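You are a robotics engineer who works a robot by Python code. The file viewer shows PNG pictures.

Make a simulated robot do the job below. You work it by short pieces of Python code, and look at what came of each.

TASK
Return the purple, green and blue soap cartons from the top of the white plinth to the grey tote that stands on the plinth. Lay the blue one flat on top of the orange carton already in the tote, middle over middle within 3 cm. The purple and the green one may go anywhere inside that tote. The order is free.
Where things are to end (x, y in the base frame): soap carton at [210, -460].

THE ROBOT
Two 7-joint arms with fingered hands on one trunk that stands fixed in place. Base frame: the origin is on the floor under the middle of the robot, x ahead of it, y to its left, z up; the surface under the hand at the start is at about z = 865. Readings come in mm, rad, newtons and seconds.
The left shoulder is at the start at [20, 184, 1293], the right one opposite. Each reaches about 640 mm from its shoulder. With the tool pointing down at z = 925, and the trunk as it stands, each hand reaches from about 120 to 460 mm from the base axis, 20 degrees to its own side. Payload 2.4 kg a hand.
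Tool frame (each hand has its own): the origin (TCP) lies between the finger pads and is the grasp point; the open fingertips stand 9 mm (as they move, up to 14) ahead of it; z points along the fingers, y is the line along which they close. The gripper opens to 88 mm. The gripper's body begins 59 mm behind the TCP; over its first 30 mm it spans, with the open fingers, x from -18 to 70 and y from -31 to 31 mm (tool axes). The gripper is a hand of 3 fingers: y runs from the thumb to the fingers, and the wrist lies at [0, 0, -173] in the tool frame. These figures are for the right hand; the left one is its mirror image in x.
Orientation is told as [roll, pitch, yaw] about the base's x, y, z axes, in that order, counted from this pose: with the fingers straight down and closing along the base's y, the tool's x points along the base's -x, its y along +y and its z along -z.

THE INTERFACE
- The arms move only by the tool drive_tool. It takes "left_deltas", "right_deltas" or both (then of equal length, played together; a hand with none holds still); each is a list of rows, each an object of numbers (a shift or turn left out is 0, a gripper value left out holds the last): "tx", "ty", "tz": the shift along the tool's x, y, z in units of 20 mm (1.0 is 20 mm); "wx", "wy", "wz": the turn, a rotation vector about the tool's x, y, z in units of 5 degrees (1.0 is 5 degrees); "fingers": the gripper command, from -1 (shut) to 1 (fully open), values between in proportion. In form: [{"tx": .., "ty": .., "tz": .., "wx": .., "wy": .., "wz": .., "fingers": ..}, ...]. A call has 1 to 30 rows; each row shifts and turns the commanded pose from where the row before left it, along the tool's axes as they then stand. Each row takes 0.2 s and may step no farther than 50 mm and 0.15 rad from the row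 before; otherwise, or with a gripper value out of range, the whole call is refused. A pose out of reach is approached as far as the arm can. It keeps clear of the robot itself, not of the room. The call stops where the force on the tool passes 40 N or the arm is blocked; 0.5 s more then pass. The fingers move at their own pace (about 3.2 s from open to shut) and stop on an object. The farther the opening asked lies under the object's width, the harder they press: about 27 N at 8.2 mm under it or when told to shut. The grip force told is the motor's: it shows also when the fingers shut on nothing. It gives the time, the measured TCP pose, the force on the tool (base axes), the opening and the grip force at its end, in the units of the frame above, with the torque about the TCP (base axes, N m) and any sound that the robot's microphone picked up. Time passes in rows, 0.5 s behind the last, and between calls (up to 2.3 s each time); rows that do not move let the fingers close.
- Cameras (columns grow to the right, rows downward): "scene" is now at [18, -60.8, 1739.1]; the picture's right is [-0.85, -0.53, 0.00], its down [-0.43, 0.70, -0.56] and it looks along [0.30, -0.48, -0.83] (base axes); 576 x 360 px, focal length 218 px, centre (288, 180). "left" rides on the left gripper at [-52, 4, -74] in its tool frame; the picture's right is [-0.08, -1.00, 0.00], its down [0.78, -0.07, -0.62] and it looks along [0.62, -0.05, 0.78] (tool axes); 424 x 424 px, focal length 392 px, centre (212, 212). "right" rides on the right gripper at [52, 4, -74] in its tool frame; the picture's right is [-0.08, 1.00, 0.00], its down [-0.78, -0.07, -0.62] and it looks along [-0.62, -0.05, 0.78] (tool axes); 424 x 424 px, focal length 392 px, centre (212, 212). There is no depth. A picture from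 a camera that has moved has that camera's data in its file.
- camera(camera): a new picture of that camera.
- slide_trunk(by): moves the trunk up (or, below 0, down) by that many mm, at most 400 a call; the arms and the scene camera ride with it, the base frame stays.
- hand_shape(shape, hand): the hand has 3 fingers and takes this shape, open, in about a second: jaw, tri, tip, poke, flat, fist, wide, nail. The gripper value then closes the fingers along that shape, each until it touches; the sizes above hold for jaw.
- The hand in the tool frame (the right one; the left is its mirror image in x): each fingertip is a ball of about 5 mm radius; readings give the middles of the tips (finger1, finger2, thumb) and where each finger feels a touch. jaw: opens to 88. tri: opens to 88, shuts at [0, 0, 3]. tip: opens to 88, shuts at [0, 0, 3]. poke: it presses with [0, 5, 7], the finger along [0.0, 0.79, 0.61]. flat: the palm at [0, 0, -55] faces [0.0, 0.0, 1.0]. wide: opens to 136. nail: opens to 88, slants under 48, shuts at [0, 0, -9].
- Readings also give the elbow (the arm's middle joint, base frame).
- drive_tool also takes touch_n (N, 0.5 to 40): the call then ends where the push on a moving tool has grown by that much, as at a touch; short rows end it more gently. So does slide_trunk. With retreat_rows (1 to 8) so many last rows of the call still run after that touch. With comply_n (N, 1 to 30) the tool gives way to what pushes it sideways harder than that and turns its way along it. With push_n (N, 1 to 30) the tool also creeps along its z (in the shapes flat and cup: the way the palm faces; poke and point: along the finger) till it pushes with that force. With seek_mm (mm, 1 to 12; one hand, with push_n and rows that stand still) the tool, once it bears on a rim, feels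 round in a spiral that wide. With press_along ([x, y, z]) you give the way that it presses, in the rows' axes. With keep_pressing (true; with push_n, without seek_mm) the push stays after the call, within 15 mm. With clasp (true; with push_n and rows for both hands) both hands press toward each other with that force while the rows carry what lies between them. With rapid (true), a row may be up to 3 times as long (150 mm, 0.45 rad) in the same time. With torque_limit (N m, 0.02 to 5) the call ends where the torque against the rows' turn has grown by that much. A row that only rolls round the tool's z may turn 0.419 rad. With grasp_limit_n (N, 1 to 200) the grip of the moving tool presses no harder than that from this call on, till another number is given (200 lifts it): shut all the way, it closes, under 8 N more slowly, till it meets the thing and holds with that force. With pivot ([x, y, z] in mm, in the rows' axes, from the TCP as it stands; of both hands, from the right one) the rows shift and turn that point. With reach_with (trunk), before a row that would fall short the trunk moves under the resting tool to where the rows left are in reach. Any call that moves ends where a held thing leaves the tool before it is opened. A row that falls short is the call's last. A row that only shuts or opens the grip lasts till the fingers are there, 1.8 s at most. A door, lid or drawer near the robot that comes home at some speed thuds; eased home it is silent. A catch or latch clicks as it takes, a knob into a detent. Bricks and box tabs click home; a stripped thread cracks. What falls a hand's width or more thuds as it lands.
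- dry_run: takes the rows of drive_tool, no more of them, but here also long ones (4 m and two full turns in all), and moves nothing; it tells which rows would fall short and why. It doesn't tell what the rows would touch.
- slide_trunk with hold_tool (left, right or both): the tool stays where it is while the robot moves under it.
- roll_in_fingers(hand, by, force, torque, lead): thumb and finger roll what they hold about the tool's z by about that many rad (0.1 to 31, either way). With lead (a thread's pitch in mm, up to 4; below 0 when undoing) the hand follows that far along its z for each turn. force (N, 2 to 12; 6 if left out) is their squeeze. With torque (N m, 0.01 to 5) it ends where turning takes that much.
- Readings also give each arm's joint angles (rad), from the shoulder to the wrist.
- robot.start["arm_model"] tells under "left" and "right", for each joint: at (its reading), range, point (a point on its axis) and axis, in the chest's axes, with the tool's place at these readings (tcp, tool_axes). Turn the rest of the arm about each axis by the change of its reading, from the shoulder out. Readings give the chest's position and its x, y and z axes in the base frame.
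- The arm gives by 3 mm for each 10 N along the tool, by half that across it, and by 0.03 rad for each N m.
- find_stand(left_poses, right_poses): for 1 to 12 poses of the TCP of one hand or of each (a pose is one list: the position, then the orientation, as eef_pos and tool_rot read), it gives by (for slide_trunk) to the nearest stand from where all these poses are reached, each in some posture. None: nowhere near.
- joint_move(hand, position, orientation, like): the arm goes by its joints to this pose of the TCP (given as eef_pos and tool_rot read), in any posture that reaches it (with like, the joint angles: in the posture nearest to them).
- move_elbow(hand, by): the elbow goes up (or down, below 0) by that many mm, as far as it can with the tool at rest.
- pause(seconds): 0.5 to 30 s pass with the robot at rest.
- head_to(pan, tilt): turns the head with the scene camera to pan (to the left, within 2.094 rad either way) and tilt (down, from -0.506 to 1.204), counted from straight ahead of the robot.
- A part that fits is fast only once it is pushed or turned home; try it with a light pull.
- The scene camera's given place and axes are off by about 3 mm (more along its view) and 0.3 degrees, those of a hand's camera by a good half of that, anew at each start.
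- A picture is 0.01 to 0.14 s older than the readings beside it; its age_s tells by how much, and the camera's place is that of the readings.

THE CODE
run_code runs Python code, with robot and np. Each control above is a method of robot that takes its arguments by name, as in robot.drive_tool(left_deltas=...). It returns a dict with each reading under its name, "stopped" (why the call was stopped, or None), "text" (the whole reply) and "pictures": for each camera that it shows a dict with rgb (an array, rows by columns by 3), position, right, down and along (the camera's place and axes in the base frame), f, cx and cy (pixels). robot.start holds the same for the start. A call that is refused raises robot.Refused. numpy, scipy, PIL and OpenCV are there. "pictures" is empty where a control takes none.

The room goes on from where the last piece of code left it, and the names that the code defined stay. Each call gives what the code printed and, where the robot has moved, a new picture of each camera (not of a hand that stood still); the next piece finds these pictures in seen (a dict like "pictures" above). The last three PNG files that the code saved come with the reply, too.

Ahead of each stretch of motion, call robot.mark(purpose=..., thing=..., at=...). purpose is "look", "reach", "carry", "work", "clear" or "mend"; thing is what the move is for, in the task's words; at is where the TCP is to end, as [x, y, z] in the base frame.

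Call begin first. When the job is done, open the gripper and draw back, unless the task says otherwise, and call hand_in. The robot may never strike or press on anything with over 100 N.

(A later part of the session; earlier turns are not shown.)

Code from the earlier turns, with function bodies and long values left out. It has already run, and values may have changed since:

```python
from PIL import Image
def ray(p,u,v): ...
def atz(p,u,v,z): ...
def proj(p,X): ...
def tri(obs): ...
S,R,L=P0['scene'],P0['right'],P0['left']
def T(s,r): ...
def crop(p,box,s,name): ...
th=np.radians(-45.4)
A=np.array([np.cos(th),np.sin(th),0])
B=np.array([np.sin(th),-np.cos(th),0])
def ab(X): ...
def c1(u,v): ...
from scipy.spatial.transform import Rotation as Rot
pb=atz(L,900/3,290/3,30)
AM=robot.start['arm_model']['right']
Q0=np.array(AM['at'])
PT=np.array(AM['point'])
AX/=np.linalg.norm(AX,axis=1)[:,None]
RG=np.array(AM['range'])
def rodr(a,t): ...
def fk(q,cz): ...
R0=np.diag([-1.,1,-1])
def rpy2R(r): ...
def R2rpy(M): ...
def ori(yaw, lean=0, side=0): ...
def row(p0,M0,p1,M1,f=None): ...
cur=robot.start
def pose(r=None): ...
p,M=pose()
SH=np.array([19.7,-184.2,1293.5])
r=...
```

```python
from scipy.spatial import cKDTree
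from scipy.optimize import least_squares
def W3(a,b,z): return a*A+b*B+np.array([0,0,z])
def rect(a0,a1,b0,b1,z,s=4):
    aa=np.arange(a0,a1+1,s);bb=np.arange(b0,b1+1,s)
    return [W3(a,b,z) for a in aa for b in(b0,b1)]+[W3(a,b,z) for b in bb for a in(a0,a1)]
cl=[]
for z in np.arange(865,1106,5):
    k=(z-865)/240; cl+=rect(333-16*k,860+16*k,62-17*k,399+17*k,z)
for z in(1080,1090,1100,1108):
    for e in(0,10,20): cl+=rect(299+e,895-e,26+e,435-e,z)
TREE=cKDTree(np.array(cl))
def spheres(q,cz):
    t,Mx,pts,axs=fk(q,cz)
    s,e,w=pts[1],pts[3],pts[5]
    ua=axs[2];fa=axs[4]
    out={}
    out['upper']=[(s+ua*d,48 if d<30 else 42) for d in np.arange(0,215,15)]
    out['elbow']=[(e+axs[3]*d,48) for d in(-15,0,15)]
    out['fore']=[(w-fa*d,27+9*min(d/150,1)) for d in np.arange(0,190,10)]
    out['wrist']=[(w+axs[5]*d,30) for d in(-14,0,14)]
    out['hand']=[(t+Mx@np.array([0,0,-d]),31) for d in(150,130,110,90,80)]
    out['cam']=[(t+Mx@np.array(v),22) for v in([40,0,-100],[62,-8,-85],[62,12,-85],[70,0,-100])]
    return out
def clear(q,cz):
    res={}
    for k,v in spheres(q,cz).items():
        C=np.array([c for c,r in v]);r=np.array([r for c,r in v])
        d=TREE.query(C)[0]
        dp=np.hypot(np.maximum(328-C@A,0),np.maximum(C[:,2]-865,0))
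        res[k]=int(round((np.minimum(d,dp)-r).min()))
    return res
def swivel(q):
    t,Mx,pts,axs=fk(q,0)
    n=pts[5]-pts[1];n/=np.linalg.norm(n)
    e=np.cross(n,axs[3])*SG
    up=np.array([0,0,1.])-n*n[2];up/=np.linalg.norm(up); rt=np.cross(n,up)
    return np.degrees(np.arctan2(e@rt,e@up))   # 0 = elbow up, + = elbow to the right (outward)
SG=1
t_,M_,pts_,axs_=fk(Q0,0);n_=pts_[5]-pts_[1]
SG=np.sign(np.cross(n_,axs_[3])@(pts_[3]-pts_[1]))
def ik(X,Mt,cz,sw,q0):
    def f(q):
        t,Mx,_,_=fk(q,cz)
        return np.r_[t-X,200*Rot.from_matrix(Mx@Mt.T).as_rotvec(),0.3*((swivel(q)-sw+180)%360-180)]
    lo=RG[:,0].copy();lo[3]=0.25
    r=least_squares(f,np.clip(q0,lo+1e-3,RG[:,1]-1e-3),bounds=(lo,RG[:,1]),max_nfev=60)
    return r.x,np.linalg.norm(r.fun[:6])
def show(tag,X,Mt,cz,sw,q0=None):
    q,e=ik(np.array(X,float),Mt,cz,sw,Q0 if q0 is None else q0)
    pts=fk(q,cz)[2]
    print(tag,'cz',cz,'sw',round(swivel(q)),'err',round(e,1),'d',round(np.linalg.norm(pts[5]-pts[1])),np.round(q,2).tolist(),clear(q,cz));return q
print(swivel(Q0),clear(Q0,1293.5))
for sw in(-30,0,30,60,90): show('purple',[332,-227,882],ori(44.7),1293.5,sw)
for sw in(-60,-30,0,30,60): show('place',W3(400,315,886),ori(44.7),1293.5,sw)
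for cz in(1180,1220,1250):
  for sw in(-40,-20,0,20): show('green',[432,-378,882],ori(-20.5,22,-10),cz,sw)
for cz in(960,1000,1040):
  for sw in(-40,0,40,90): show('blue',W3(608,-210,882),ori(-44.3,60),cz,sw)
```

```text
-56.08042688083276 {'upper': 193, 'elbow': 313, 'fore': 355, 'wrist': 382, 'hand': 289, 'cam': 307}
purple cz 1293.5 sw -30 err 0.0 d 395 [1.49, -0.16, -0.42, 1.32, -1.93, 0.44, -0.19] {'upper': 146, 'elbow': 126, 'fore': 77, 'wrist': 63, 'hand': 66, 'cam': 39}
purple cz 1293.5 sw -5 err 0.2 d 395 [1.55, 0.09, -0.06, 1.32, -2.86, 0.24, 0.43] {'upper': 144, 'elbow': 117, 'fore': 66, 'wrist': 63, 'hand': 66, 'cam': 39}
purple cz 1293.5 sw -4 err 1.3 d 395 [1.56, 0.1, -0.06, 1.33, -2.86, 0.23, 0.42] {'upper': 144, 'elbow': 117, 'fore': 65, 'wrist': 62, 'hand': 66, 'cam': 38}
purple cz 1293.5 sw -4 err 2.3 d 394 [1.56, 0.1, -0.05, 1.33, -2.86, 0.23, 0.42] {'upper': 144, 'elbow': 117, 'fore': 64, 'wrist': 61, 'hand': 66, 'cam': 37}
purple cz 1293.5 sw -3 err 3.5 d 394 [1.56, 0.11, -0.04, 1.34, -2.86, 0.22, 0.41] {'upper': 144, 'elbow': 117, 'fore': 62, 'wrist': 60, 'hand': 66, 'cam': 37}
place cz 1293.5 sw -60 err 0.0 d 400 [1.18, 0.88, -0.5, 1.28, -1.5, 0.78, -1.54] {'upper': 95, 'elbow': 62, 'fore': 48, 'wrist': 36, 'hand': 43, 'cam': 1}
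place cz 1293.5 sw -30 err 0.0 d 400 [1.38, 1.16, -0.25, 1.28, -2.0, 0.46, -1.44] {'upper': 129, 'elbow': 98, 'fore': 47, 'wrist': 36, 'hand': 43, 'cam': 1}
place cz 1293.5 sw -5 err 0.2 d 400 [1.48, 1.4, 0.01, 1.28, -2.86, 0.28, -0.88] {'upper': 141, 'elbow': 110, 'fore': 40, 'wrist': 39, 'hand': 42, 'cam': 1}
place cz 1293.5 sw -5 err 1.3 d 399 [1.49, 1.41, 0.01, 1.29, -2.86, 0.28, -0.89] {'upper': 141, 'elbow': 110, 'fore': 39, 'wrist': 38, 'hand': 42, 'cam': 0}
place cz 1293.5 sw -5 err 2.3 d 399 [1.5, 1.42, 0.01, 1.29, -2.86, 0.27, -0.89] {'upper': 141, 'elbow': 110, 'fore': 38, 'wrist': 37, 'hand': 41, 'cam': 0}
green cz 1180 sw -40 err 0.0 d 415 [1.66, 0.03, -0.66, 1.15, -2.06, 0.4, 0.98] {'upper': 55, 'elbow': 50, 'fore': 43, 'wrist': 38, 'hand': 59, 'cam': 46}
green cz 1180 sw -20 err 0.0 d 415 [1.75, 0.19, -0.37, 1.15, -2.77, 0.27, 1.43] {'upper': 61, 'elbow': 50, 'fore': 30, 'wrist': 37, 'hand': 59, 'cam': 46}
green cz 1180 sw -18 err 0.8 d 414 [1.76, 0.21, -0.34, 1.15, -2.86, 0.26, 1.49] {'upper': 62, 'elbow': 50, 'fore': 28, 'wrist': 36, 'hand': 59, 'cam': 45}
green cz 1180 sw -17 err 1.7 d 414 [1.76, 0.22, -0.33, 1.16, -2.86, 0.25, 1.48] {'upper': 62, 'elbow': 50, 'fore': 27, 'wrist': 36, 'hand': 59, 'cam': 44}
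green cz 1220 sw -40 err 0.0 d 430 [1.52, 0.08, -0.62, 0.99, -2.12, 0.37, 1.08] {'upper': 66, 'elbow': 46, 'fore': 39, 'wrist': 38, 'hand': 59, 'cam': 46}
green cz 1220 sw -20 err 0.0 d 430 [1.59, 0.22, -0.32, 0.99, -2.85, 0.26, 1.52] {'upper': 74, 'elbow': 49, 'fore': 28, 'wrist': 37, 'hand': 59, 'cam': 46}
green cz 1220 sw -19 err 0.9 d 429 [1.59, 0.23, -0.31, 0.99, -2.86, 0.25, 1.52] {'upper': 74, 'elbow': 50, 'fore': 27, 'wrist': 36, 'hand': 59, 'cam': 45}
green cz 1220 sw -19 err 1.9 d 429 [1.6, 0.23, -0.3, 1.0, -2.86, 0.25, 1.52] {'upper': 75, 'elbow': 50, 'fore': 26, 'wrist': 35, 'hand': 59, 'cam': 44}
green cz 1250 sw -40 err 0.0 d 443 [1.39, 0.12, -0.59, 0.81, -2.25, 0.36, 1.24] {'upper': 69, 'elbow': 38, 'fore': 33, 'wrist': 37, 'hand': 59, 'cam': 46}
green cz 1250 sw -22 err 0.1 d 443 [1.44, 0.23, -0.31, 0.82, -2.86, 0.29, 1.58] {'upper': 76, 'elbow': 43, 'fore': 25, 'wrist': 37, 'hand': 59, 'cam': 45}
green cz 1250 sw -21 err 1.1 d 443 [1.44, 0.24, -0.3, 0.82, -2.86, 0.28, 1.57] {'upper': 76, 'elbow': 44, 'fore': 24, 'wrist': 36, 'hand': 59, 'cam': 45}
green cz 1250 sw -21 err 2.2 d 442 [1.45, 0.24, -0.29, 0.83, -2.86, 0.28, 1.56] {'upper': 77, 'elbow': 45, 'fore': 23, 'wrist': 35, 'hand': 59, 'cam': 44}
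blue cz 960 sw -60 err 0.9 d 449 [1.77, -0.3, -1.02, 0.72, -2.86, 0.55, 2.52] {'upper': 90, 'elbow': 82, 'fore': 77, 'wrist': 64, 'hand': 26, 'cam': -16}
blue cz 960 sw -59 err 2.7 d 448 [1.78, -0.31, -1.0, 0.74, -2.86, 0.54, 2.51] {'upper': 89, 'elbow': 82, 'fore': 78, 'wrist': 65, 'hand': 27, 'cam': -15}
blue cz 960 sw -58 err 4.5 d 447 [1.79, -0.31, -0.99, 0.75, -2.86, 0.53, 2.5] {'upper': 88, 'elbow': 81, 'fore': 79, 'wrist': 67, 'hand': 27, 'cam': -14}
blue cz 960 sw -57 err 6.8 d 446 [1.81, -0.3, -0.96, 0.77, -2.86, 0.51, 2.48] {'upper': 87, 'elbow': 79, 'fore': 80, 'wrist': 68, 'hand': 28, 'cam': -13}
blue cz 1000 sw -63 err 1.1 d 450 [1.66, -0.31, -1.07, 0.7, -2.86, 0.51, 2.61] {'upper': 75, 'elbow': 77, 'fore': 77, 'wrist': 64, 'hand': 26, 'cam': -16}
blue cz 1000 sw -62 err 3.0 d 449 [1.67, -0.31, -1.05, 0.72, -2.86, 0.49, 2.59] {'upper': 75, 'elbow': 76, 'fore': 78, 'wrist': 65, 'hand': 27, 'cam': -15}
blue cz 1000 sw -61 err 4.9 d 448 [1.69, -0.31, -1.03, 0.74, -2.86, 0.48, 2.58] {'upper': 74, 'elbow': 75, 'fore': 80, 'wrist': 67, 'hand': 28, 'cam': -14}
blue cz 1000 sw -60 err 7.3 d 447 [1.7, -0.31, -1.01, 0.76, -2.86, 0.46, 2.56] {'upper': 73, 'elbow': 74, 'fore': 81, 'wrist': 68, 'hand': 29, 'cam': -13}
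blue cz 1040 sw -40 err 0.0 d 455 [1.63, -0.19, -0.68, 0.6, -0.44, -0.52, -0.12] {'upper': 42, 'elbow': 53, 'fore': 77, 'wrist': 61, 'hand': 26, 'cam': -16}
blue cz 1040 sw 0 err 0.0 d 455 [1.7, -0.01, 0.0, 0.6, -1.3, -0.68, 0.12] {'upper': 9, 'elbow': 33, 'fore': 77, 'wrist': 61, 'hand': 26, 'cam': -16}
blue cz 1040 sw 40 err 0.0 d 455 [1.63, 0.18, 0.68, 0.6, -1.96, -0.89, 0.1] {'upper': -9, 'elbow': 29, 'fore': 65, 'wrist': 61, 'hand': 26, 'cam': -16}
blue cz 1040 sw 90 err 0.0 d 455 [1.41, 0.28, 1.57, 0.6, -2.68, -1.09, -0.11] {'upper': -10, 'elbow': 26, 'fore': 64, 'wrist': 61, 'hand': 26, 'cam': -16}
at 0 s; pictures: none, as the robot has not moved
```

```python
def oc(head,lean=0,side=0):
    # camera-on-top orientation: fingers lean toward 'head'; side>0 puts the wrist to the left of that heading
    return ori(head-180,-lean,side)
qn=np.array([1.5,0,-0.4,1.3,1.1,-0.45,0])
print(ab(-173*oc(-20.5,22,10)[:,2]))
for sw in(-40,0,40): show('purple',[332,-227,875],oc(44.7),1230,sw,qn)
for sw in(-40,0,40): show('pplace',W3(405,315,882),oc(44.7),1230,sw,qn)
for sw in(-40,0,40): show('pplace2',W3(425,315,882),oc(-45),1230,sw,qn)
for sw in(-60,-40,-20,0): show('green',[436,-379,875],oc(-20.5,25,10),1210,sw,qn)
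for sw in(-60,-40,-20,0): show('green yawdev',[440,-381,875],oc(-28,28,6),1210,sw,qn)
for sw in(-40,-20,0,30): show('gplace',W3(545,310,882),oc(-45,25,10),1210,sw,qn)
qb=np.array([1.6,-0.2,-0.8,0.6,0,-0.5,2.6])
for head,lean,ag in((-44.3,55,605),(-34,52,620),(-30,55,632)):
  for cz in(990,1040):
    for sw in(-90,-60,-30): show(f'blue {head} {lean}',W3(ag,-210,875),oc(head,lean),cz,sw,qb)
for head in(45,60,75):
  for cz in (1200,1260):
    for sw in(-30,0,30):
      h=np.radians(head);X=np.array([208,-459,915])-20*np.array([np.cos(h),np.sin(h),0])
      show(f'bplace {head}',X,oc(head,52),cz,sw,qn)
```

```text
nd': 60, 'cam': 57}
pplace2 cz 1230 sw 0 err 0.0 d 386 [2.47, 1.32, -0.88, 1.4, -0.0, -0.37, 0.94] {'upper': 114, 'elbow': 96, 'fore': 53, 'wrist': 56, 'hand': 60, 'cam': 57}
pplace2 cz 1230 sw 12 err 1.0 d 387 [2.97, 1.38, -1.21, 1.39, -0.49, -0.41, 1.31] {'upper': 114, 'elbow': 90, 'fore': 46, 'wrist': 54, 'hand': 60, 'cam': 58}
green cz 1210 sw -60 err 0.0 d 426 [1.41, -0.05, -0.93, 1.03, 1.55, -0.48, 0.86] {'upper': 51, 'elbow': 37, 'fore': 46, 'wrist': 45, 'hand': 50, 'cam': 87}
green cz 1210 sw -40 err 0.0 d 426 [1.53, 0.07, -0.62, 1.03, 1.16, -0.31, 0.95] {'upper': 59, 'elbow': 42, 'fore': 39, 'wrist': 45, 'hand': 50, 'cam': 87}
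green cz 1210 sw -20 err 0.0 d 426 [1.6, 0.21, -0.32, 1.03, 0.33, -0.18, 1.49] {'upper': 66, 'elbow': 44, 'fore': 26, 'wrist': 43, 'hand': 50, 'cam': 87}
green cz 1210 sw 0 err 0.0 d 426 [1.63, 0.37, -0.02, 1.03, -0.82, -0.23, 2.36] {'upper': 70, 'elbow': 41, 'fore': 10, 'wrist': 46, 'hand': 50, 'cam': 87}
green yawdev cz 1210 sw -60 err 0.0 d 426 [1.4, -0.05, -0.92, 1.03, 1.64, -0.46, 0.9] {'upper': 50, 'elbow': 35, 'fore': 44, 'wrist': 47, 'hand': 49, 'cam': 79}
green yawdev cz 1210 sw -40 err 0.0 d 426 [1.52, 0.07, -0.62, 1.03, 1.29, -0.28, 0.95] {'upper': 58, 'elbow': 41, 'fore': 38, 'wrist': 46, 'hand': 49, 'cam': 79}
green yawdev cz 1210 sw -20 err 0.0 d 426 [1.59, 0.22, -0.32, 1.03, 0.44, -0.14, 1.51] {'upper': 65, 'elbow': 42, 'fore': 24, 'wrist': 43, 'hand': 49, 'cam': 79}
green yawdev cz 1210 sw 0 err 0.0 d 426 [1.62, 0.38, -0.02, 1.03, -0.94, -0.19, 2.6] {'upper': 68, 'elbow': 40, 'fore': 8, 'wrist': 47, 'hand': 49, 'cam': 79}
gplace cz 1210 sw -40 err 0.0 d 406 [1.62, 0.89, -0.66, 1.23, 1.83, -0.45, -0.12] {'upper': 65, 'elbow': 54, 'fore': 81, 'wrist': 99, 'hand': 57, 'cam': 78}
gplace cz 1210 sw -20 err 0.0 d 406 [1.81, 1.05, -0.52, 1.23, 1.65, -0.25, -0.22] {'upper': 78, 'elbow': 69, 'fore': 81, 'wrist': 98, 'hand': 57, 'cam': 78}
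gplace cz 1210 sw 0 err 0.0 d 406 [2.02, 1.23, -0.43, 1.23, 1.03, -0.04, 0.11] {'upper': 84, 'elbow': 68, 'fore': 73, 'wrist': 98, 'hand': 57, 'cam': 78}
gplace cz 1210 sw 30 err 0.0 d 406 [2.78, 1.49, -0.74, 1.23, 1.46, 0.28, -0.74] {'upper': 76, 'elbow': 43, 'fore': 47, 'wrist': 92, 'hand': 57, 'cam': 78}
blue -44.3 55 cz 990 sw -90 err 0.0 d 453 [1.54, -0.3, -1.57, 0.64, 1.01, -0.71, 2.29] {'upper': 89, 'elbow': 66, 'fore': 78, 'wrist': 72, 'hand': 25, 'cam': 78}
blue -44.3 55 cz 990 sw -60 err 0.0 d 453 [1.69, -0.26, -1.03, 0.64, 0.35, -0.6, 2.5] {'upper': 73, 'elbow': 72, 'fore': 82, 'wrist': 70, 'hand': 25, 'cam': 78}
blue -44.3 55 cz 990 sw -30 err 0.0 d 453 [1.8, -0.15, -0.5, 0.64, -0.39, -0.61, 2.8] {'upper': 47, 'elbow': 53, 'fore': 82, 'wrist': 69, 'hand': 25, 'cam': 78}
blue -44.3 55 cz 1040 sw -90 err 0.0 d 458 [1.43, -0.25, -1.57, 0.52, 0.91, -0.66, 2.46] {'upper': 66, 'elbow': 72, 'fore': 82, 'wrist': 70, 'hand': 25, 'cam': 78}
blue -44.3 55 cz 1040 sw -60 err 0.0 d 458 [1.55, -0.22, -1.03, 0.52, 0.24, -0.58, 2.66] {'upper': 51, 'elbow': 59, 'fore': 82, 'wrist': 69, 'hand': 25, 'cam': 78}
blue -44.3 55 cz 1040 sw -30 err 0.0 d 458 [1.65, -0.12, -0.51, 0.52, -0.47, -0.6, 2.91] {'upper': 31, 'elbow': 45, 'fore': 82, 'wrist': 68, 'hand': 25, 'cam': 78}
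blue -34 52 cz 990 sw -90 err 0.0 d 453 [1.55, -0.23, -1.57, 0.64, 1.34, -0.67, 1.88] {'upper': 79, 'elbow': 64, 'fore': 83, 'wrist': 83, 'hand': 28, 'cam': 81}
blue -34 52 cz 990 sw -60 err 0.0 d 453 [1.71, -0.19, -1.04, 0.64, 0.71, -0.52, 2.03] {'upper': 62, 'elbow': 60, 'fore': 90, 'wrist': 82, 'hand': 28, 'cam': 81}
blue -34 52 cz 990 sw -30 err 0.0 d 453 [1.82, -0.08, -0.52, 0.64, -0.08, -0.47, 2.37] {'upper': 35, 'elbow': 40, 'fore': 90, 'wrist': 79, 'hand': 28, 'cam': 81}
blue -34 52 cz 1040 sw -90 err 0.0 d 457 [1.44, -0.19, -1.56, 0.55, 1.27, -0.58, 2.0] {'upper': 57, 'elbow': 62, 'fore': 90, 'wrist': 82, 'hand': 28, 'cam': 81}
blue -34 52 cz 1040 sw -60 err 0.0 d 457 [1.58, -0.15, -1.03, 0.55, 0.62, -0.46, 2.17] {'upper': 40, 'elbow': 47, 'fore': 90, 'wrist': 80, 'hand': 28, 'cam': 81}
blue -34 52 cz 1040 sw -30 err 0.0 d 457 [1.67, -0.06, -0.52, 0.55, -0.19, -0.43, 2.5] {'upper': 19, 'elbow': 32, 'fore': 87, 'wrist': 78, 'hand': 28, 'cam': 81}
blue -30 55 cz 990 sw -90 err 0.0 d 454 [1.54, -0.2, -1.57, 0.63, 1.45, -0.58, 1.73] {'upper': 74, 'elbow': 58, 'fore': 78, 'wrist': 77, 'hand': 25, 'cam': 78}
blue -30 55 cz 990 sw -60 err 0.0 d 454 [1.69, -0.16, -1.04, 0.63, 0.82, -0.43, 1.88] {'upper': 60, 'elbow': 58, 'fore': 82, 'wrist': 76, 'hand': 25, 'cam': 78}
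blue -30 55 cz 990 sw -30 err 0.0 d 454 [1.8, -0.05, -0.53, 0.63, -0.04, -0.37, 2.28] {'upper': 32, 'elbow': 38, 'fore': 82, 'wrist': 72, 'hand': 25, 'cam': 78}
blue -30 55 cz 1040 sw -90 err 0.0 d 458 [1.43, -0.15, -1.56, 0.52, 1.35, -0.49, 1.88] {'upper': 53, 'elbow': 58, 'fore': 82, 'wrist': 76, 'hand': 25, 'cam': 78}
blue -30 55 cz 1040 sw -60 err 0.0 d 458 [1.55, -0.11, -1.03, 0.52, 0.69, -0.37, 2.05] {'upper': 36, 'elbow': 44, 'fore': 82, 'wrist': 74, 'hand': 25, 'cam': 78}
blue -30 55 cz 1040 sw -30 err 0.0 d 458 [1.64, -0.02, -0.52, 0.52, -0.18, -0.34, 2.44] {'upper': 16, 'elbow': 29, 'fore': 82, 'wrist': 71, 'hand': 25, 'cam': 78}
bplace 45 cz 1200 sw -30 err 0.0 d 432 [1.53, 1.15, -0.43, 0.97, 1.22, -1.54, -1.17] {'upper': 47, 'elbow': 29, 'fore': 52, 'wrist': 46, 'hand': 65, 'cam': 120}
bplace 45 cz 1200 sw 0 err 0.0 d 432 [1.75, 1.37, -0.18, 0.97, 0.74, -1.34, -1.03] {'upper': 57, 'elbow': 29, 'fore': 50, 'wrist': 44, 'hand': 65, 'cam': 120}
bplace 45 cz 1200 sw 30 err 0.0 d 432 [2.16, 1.6, -0.12, 0.97, 0.21, -1.22, -0.8] {'upper': 47, 'elbow': 10, 'fore': 23, 'wrist': 43, 'hand': 65, 'cam': 120}
bplace 45 cz 1260 sw -30 err 0.0 d 460 [0.7, 1.1, 0.34, 0.46, 1.24, -1.55, -1.0] {'upper': 38, 'elbow': -2, 'fore': 32, 'wrist': 44, 'hand': 65, 'cam': 120}
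bplace 45 cz 1260 sw 0 err 0.0 d 460 [0.53, 1.19, 1.01, 0.46, 0.72, -1.44, -0.94] {'upper': 44, 'elbow': 3, 'fore': 27, 'wrist': 44, 'hand': 65, 'cam': 120}
bplace 45 cz 1260 sw 30 err 0.0 d 460 [0.22, 1.21, 1.81, 0.46, 0.2, -1.39, -0.82] {'upper': 38, 'elbow': -6, 'fore': 14, 'wrist': 43, 'hand': 65, 'cam': 120}
bplace 60 cz 1200 sw -30 err 0.0 d 461 [1.01, 1.15, 0.02, 0.43, 1.1, -1.75, -1.03] {'upper': 7, 'elbow': -13, 'fore': 41, 'wrist': 47, 'hand': 68, 'cam': 121}
bplace 60 cz 1200 sw 0 err 0.0 d 461 [0.92, 1.25, 0.62, 0.43, 0.59, -1.67, -0.95] {'upper': 10, 'elbow': -20, 'fore': 34, 'wrist': 47, 'hand': 68, 'cam': 121}
bplace 60 cz 1200 sw 30 err 0.0 d 461 [0.61, 1.3, 1.43, 0.43, 0.09, -1.63, -0.85] {'upper': 5, 'elbow': -33, 'fore': 22, 'wrist': 46, 'hand': 68, 'cam': 121}
bplace 60 cz 1260 sw -30 err 18.4 d 463 [0.64, 1.06, 0.37, 0.25, 1.11, -1.64, -1.01] {'upper': 28, 'elbow': -15, 'fore': 28, 'wrist': 57, 'hand': 78, 'cam': 119}
bplace 60 cz 1260 sw 0 err 18.4 d 463 [0.56, 1.11, 0.96, 0.25, 0.6, -1.59, -0.97] {'upper': 31, 'elbow': -11, 'fore': 26, 'wrist': 57, 'hand': 78, 'cam': 119}
bplace 60 cz 1260 sw 30 err 18.3 d 463 [0.42, 1.12, 1.6, 0.25, 0.08, -1.57, -0.9] {'upper': 28, 'elbow': -18, 'fore': 18, 'wrist': 57, 'hand': 78, 'cam': 119}
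bplace 75 cz 1200 sw -30 err 17.0 d 463 [0.95, 1.1, 0.06, 0.25, 0.99, -1.84, -1.09] {'upper': -3, 'elbow': -18, 'fore': 41, 'wrist': 68, 'hand': 76, 'cam': 128}
bplace 75 cz 1200 sw 0 err 17.0 d 463 [0.9, 1.16, 0.63, 0.25, 0.48, -1.8, -1.03] {'upper': -1, 'elbow': -24, 'fore': 37, 'wrist': 68, 'hand': 76, 'cam': 128}
bplace 75 cz 1200 sw 30 err 17.0 d 463 [0.77, 1.2, 1.27, 0.25, -0.03, -1.78, -0.97] {'upper': -5, 'elbow': -28, 'fore': 31, 'wrist': 68, 'hand': 76, 'cam': 128}
bplace 75 cz 1260 sw -30 err 36.0 d 463 [0.77, 1.04, 0.23, 0.25, 0.98, -1.69, -1.14] {'upper': 34, 'elbow': -5, 'fore': 42, 'wrist': 78, 'hand': 87, 'cam': 115}
bplace 75 cz 1260 sw 0 err 36.0 d 463 [0.71, 1.09, 0.8, 0.25, 0.47, -1.64, -1.09] {'upper': 37, 'elbow': -2, 'fore': 40, 'wrist': 78, 'hand': 87, 'cam': 115}
bplace 75 cz 1260 sw 30 err 36.0 d 463 [0.59, 1.12, 1.43, 0.25, -0.05, -1.63, -1.02] {'upper': 34, 'elbow': -10, 'fore': 33, 'wrist': 77, 'hand': 87, 'cam': 115}
at 0 s; pictures: none, as the robot has not moved
```

```python
for sw in(-40,-20,0): show('purple',[332,-227,875],oc(44.7),1213,sw,qn)
for sw in(-40,-20,0): show('pplace',W3(405,315,882),oc(44.7),1213,sw,qn)
for sw in(-40,-20): show('pplace2',W3(425,315,882),oc(-45),1213,sw,qn)
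for sw in(-40,-20): show('over',W3(425,315,1160),oc(-45),1213,sw,qn)
for sw in(-40,-20): show('over0',W3(395,-77,1160),oc(45),1213,sw,qn)
X1=W3(395,-175,1110)
q1=show('way',X1,oc(44.7),1293.5,-22,qn)
for s in np.linspace(0,1,11):
    q=Q0+(q1-Q0)*s;t,Mx,pts,_=fk(q,1293.5);print(round(s,1),t,ab(t),np.round(Mx[:,2],2),min(clear(q,1293.5).values()))
```

```text
purple cz 1213 sw -40 err 0.0 d 356 [1.72, -0.33, -0.56, 1.62, 1.39, -0.62, -0.33] {'upper': 118, 'elbow': 124, 'fore': 80, 'wrist': 65, 'hand': 59, 'cam': 73}
purple cz 1213 sw -20 err 0.0 d 356 [1.82, -0.11, -0.29, 1.62, 0.98, -0.37, -0.12] {'upper': 115, 'elbow': 119, 'fore': 75, 'wrist': 65, 'hand': 59, 'cam': 73}
purple cz 1213 sw 0 err 0.0 d 356 [1.86, 0.13, -0.04, 1.62, -0.0, -0.24, 0.65] {'upper': 111, 'elbow': 106, 'fore': 61, 'wrist': 67, 'hand': 59, 'cam': 73}
pplace cz 1213 sw -40 err 0.0 d 364 [1.84, 0.97, -0.85, 1.56, 1.31, -0.64, -1.55] {'upper': 85, 'elbow': 79, 'fore': 54, 'wrist': 41, 'hand': 47, 'cam': 49}
pplace cz 1213 sw -20 err 0.0 d 364 [2.2, 1.13, -0.91, 1.56, 0.86, -0.42, -1.32] {'upper': 102, 'elbow': 97, 'fore': 48, 'wrist': 41, 'hand': 47, 'cam': 49}
pplace cz 1213 sw 0 err 0.0 d 364 [2.76, 1.25, -1.17, 1.56, -0.0, -0.31, -0.66] {'upper': 112, 'elbow': 102, 'fore': 39, 'wrist': 46, 'hand': 47, 'cam': 49}
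pplace2 cz 1213 sw -40 err 0.0 d 379 [1.79, 0.97, -0.81, 1.45, 1.21, -0.67, 0.15] {'upper': 82, 'elbow': 74, 'fore': 66, 'wrist': 61, 'hand': 60, 'cam': 57}
pplace2 cz 1213 sw -20 err 0.0 d 379 [2.12, 1.13, -0.83, 1.45, 0.75, -0.47, 0.4] {'upper': 98, 'elbow': 92, 'fore': 62, 'wrist': 62, 'hand': 60, 'cam': 57}
over cz 1213 sw -40 err 0.0 d 364 [2.53, 0.47, -1.67, 1.56, 0.69, -1.27, 0.43] {'upper': 137, 'elbow': 215, 'fore': 219, 'wrist': 214, 'hand': 135, 'cam': 141}
over cz 1213 sw -20 err 0.0 d 364 [2.79, 0.46, -1.53, 1.56, 0.36, -1.14, 0.67] {'upper': 139, 'elbow': 243, 'fore': 219, 'wrist': 213, 'hand': 135, 'cam': 141}
over0 cz 1213 sw -38 err 0.1 d 337 [2.59, -0.4, -0.62, 1.74, 0.67, -1.2, 0.1] {'upper': 139, 'elbow': 263, 'fore': 221, 'wrist': 212, 'hand': 136, 'cam': 187}
over0 cz 1213 sw -20 err 0.0 d 337 [2.7, -0.2, -0.37, 1.74, 0.37, -1.08, 0.34] {'upper': 139, 'elbow': 275, 'fore': 221, 'wrist': 212, 'hand': 136, 'cam': 187}
way cz 1293.5 sw -22 err 0.0 d 383 [2.2, -0.29, -0.26, 1.42, 0.51, -0.87, 0.52] {'upper': 193, 'elbow': 273, 'fore': 240, 'wrist': 228, 'hand': 186, 'cam': 240}
0.0 [ 262.3 -368.2 1346.7] [ 446.3   71.8 1346.7] [ 0. -0. -1.] 193
0.1 [ 343.6 -368.5 1333. ] [ 503.6   14.  1333. ] [ 0.3 -0.1 -0.9] 193
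0.2 [ 416.8 -359.1 1334.7] [ 548.3  -44.6 1334.7] [ 0.6 -0.1 -0.8] 193
0.3 [ 472.9 -349.6 1344.9] [ 581.   -91.2 1344.9] [ 0.8 -0.1 -0.6] 193
0.4 [ 508.6 -346.6 1352.1] [ 603.9 -118.8 1352.1] [ 0.9 -0.2 -0.4] 193
0.5 [ 524.6 -349.8 1344.7] [ 617.4 -128.  1344.7] [ 0.9 -0.3 -0.3] 193
0.6 [ 523.7 -351.8 1315.3] [ 618.2 -125.8 1315.3] [ 0.8 -0.5 -0.3] 193
0.7 [ 508.5 -340.9 1264.6] [ 599.8 -122.7 1264.6] [ 0.7 -0.6 -0.5] 193
0.8 [ 481.4 -306.4 1202.4] [ 556.2 -127.6 1202.4] [ 0.5 -0.5 -0.7] 186
0.9 [ 444.7 -243.9 1145. ] [ 485.8 -145.4 1145. ] [ 0.2 -0.3 -0.9] 176
1.0 [ 402.  -158.4 1110. ] [ 395. -175. 1110.] [-0.  0. -1.] 186
at 0 s; pictures: none, as the robot has not moved
```

```python
from PIL import ImageDraw
def overlay(p,box,s,name,circ=(),polys=(),pts=()):
    im=Image.fromarray(p['rgb']).crop(box); im=im.resize((im.width*s,im.height*s),Image.BICUBIC);d=ImageDraw.Draw(im)
    f=lambda X:tuple((proj(p,X)-np.array(box[:2]))*s)
    for c,r in circ:
        u,v=f(c);rr=r*p['f']/((c-np.array(p['position']))@np.array(p['along']))*s
        d.ellipse([u-rr,v-rr,u+rr,v+rr],outline=(255,255,0))
    for pl in polys: d.line([f(x) for x in list(pl)+[pl[0]]],fill=(255,0,0),width=1)
    for x in pts:
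        u,v=f(x);d.ellipse([u-3,v-3,u+3,v+3],fill=(0,255,0))
    im.save(name)
sp=spheres(Q0,1293.5)
p,M=pose()
overlay(S,(180,40,360,300),5,'c1.png',circ=[x for k,v in sp.items() for x in (v[::4] if k in('upper','fore') else v)])
overlay(S,(245,90,305,160),16,'c2.png',pts=[p+M@np.array(v) for v in([52,4,-74],[70,4,-74],[70,4,-100],[90,4,-100],[0,0,0],[0,0,-59],[0,0,-100])])
crop(S,(0,180,150,300),8,'c3.png')
```

```text
at 0 s; pictures: c1.png, c2.png, c3.png
```

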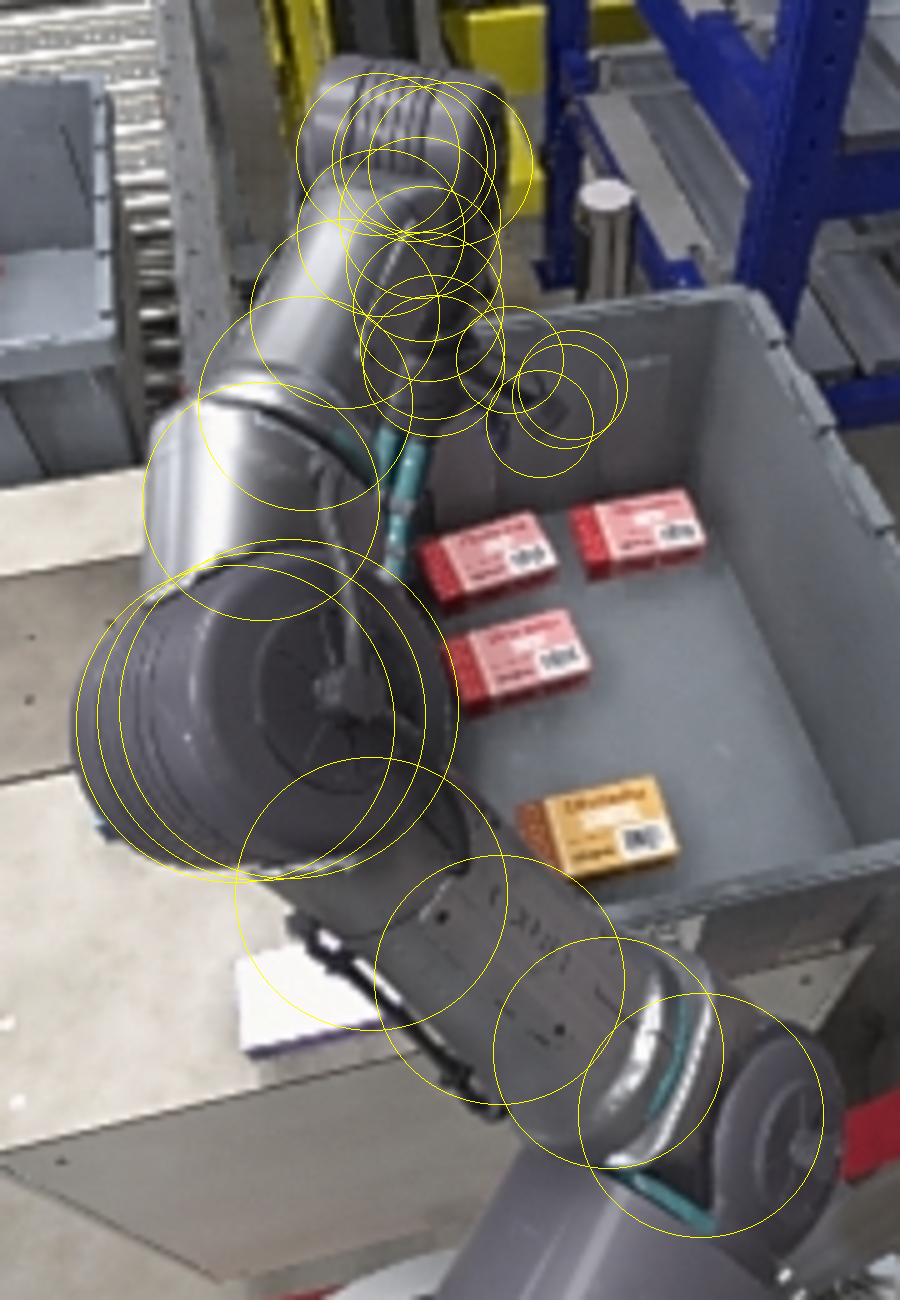

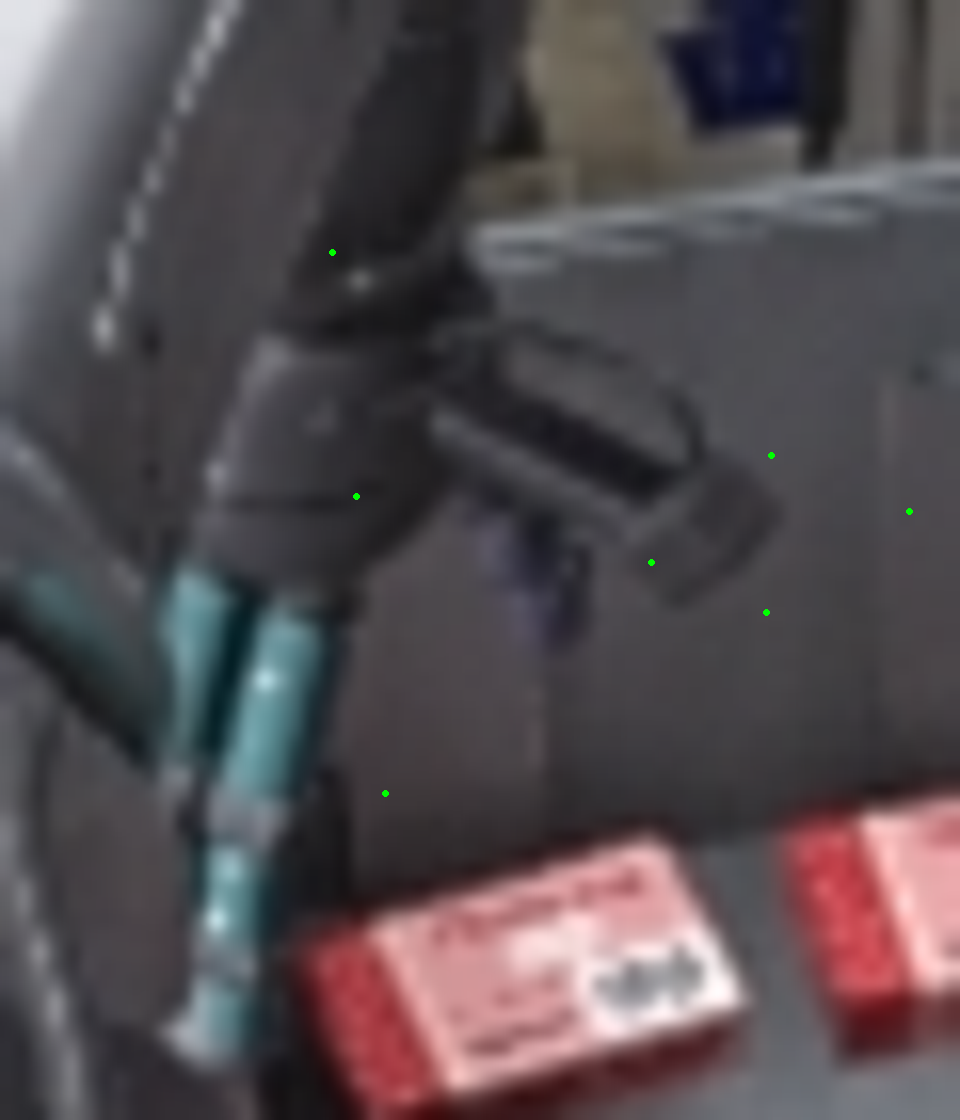

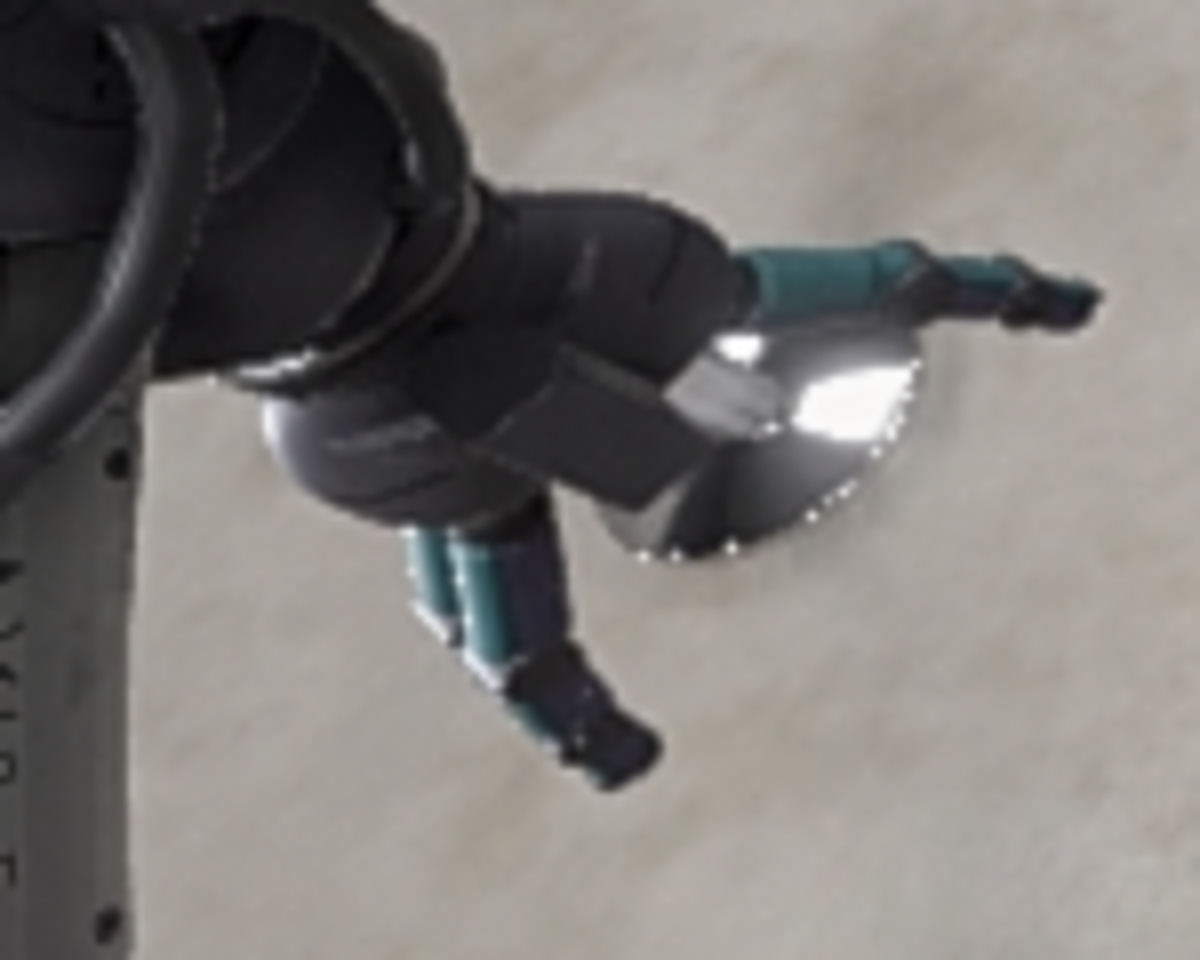

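```python
def spheres(q,cz):
    t,Mx,pts,axs=fk(q,cz)
    s,e,w=pts[1],pts[3],pts[5]
    ua=axs[2];fa=axs[4]
    out={}
    out['upper']=[(s+ua*d,54 if d<40 else 42) for d in np.arange(0,215,15)]
    out['elbow']=[(e+axs[3]*d,49) for d in(-15,0,15)]
    out['fore']=[(w-fa*d,27+9*min(d/130,1)) for d in np.arange(0,190,10)]
    out['wrist']=[(w+axs[5]*d,35) for d in(-10,0,10)]
    out['hand']=[(t+Mx@np.array([0,0,-d]),31) for d in(150,130,110,90,80)]
    out['cam']=[(t+Mx@np.array(v),17) for v in([40,0,-90],[57,-4,-82],[57,12,-82])]
    return out
from scipy.special import comb
def bez(P,s):
    n=len(P)-1;return sum(comb(n,i)*(1-s)**(n-i)*s**i*np.array(P[i],float) for i in range(n+1))
def path(pts,M1,step=40,ang=0.13,rot=(0,1),start=None,nmin=2,ofun=None):
    p0,M0=start or pose()
    P=[p0]+list(pts); rv=Rot.from_matrix(M1@M0.T).as_rotvec()
    ss=np.linspace(0,1,301)
    def O(s):
        k=np.clip((s-rot[0])/(rot[1]-rot[0]),0,1)
        return ofun(k) if ofun else Rot.from_rotvec(rv*k).as_matrix()@M0
    XS=np.array([bez(P,s) for s in ss]);OS=[O(s) for s in ss]
    c=np.maximum(np.linalg.norm(np.diff(XS,axis=0),axis=1)/step,np.array([Rot.from_matrix(OS[i].T@OS[i+1]).magnitude() for i in range(300)])/ang)
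    c=np.r_[0,np.cumsum(c)];n=max(nmin,int(np.ceil(c[-1]+1.1)))
    w=np.ones(n);w[0]=0.55;w[-1]=0.4;u=np.r_[0,np.cumsum(w)]/w.sum()*c[-1]
    sv=np.interp(u,c,ss)
    return [(p0,M0)]+[(bez(P,s),O(s)) for s in sv[1:]]
def rows(ps,f=None): return [row(*ps[i],*ps[i+1],f) for i in range(len(ps)-1)]
LOG=[]
def rep(r):
    global cur
    cur=r;q=np.array(r['right_joint angles']);cz=r['chest position'][2];LOG.append(r)
    print('t',r['t'],'stopped',r['stopped'],'pos',r['right_eef_pos'],'ab',ab(np.array(r['right_eef_pos'])),'rot',np.degrees(r['right_tool_rot']))
    print(' F',r['right_ft_force'],'Mo',r['right_moment'],'open',r['right_opening'],'grip',r['right_finger_force'],'tips',r['right_fingertips'])
    print(' q',q.tolist(),'cz',cz,'sw',round(swivel(q)),clear(q,cz))
    ex={k:v for k,v in r.items() if k not in robot.start}
    if ex:print(' ',ex)
    return r
ps=path([W3(396,-88,1240),W3(396,-80,1000)],ori(44.7),rot=(0,0.8))
rw=rows(ps);d=robot.dry_run(right_deltas=rw);print(len(rw),d['text'])
if 'every row is in reach' in d['text']:
    robot.mark(purpose='reach',thing='purple soap carton',at=[332,-227,880])
    rep(robot.drive_tool(right_deltas=rw)); PS1=ps
```

```text
12 every row is in reach
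right fingertips at the last pose, as now bent (base frame): [[294.0, -198.0, 996.0], [306.0, -186.0, 996.0], [370.0, -262.0, 997.0]]
t 3.0 stopped None pos [334.8, -229.1, 998.0] ab [398.2 -77.5 998. ] rot [ 0.2  0.1 44.8]
 F [0.1, 0.2, 0.2] Mo [-0.06, -0.03, 0.0] open 88.1 grip 0.1 tips [[8.2, 48.8, 3.8], [-8.5, 48.9, 3.9], [0.6, -49.9, 2.7]]
 q [1.984, -0.143, -0.316, 1.724, -2.236, 0.443, -0.065] cz 1291.3 sw -21 {'upper': 185, 'elbow': 223, 'fore': 95, 'wrist': 79, 'hand': 73, 'cam': 30}
  {"right joints allow a turn about the tool's z of": [3.316, -3.316]}
at 3 s; pictures: scene, right
```

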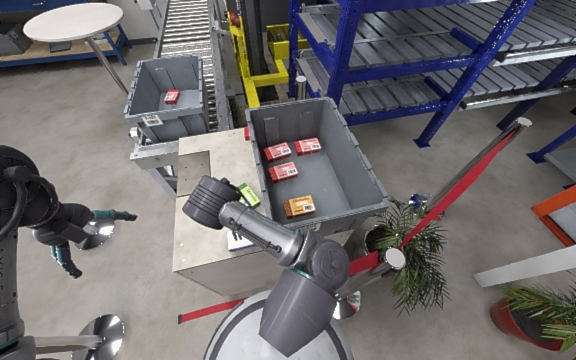

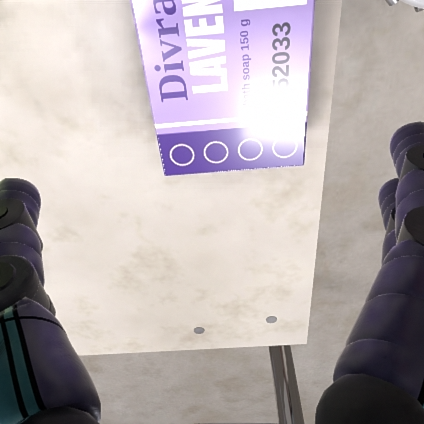

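```python
S1,R1=seen['scene'],seen['right']
crop(R1,(110,0,360,200),5,'c1.png');crop(R,(270,0,424,90),8,'c2.png');crop(S1,(160,80,410,280),6,'c3.png')
print(tri([(R1,164.5,175.5),(R,1019/3,211/3)]),tri([(R1,304,166),(R,1162/3,74/3)]))
print('plinth corner',tri([(R1,307.5,344),(S,518/3,814/3)]))
print('dots',tri([(R1,271.5,319.5),(S,551/3,780/3)]),tri([(R1,199,330),(S,544/3,734/3)]))
```

```text
(array([ 405.4, -205.3,  885.2]), [array([-2.7, -2.2]), array([ 1.5, -0. ])]) (array([ 342.5, -166.5,  917.3]), [array([-2.3,  1.9]), array([ 0.3, -1.2])])
plinth corner (array([485.9,  16.8, 860.7]), [array([ 1.3, -1.1]), array([-0.3, -0.3])])
dots (array([482.1, -34.6, 859.6]), [array([ 1.2, -1. ]), array([-0.2, -0.3])]) (array([536.6, -72.8, 858.2]), [array([ 1.5, -1. ]), array([-0.2, -0.3])])
at 3 s; pictures: c1.png, c2.png, c3.png
```

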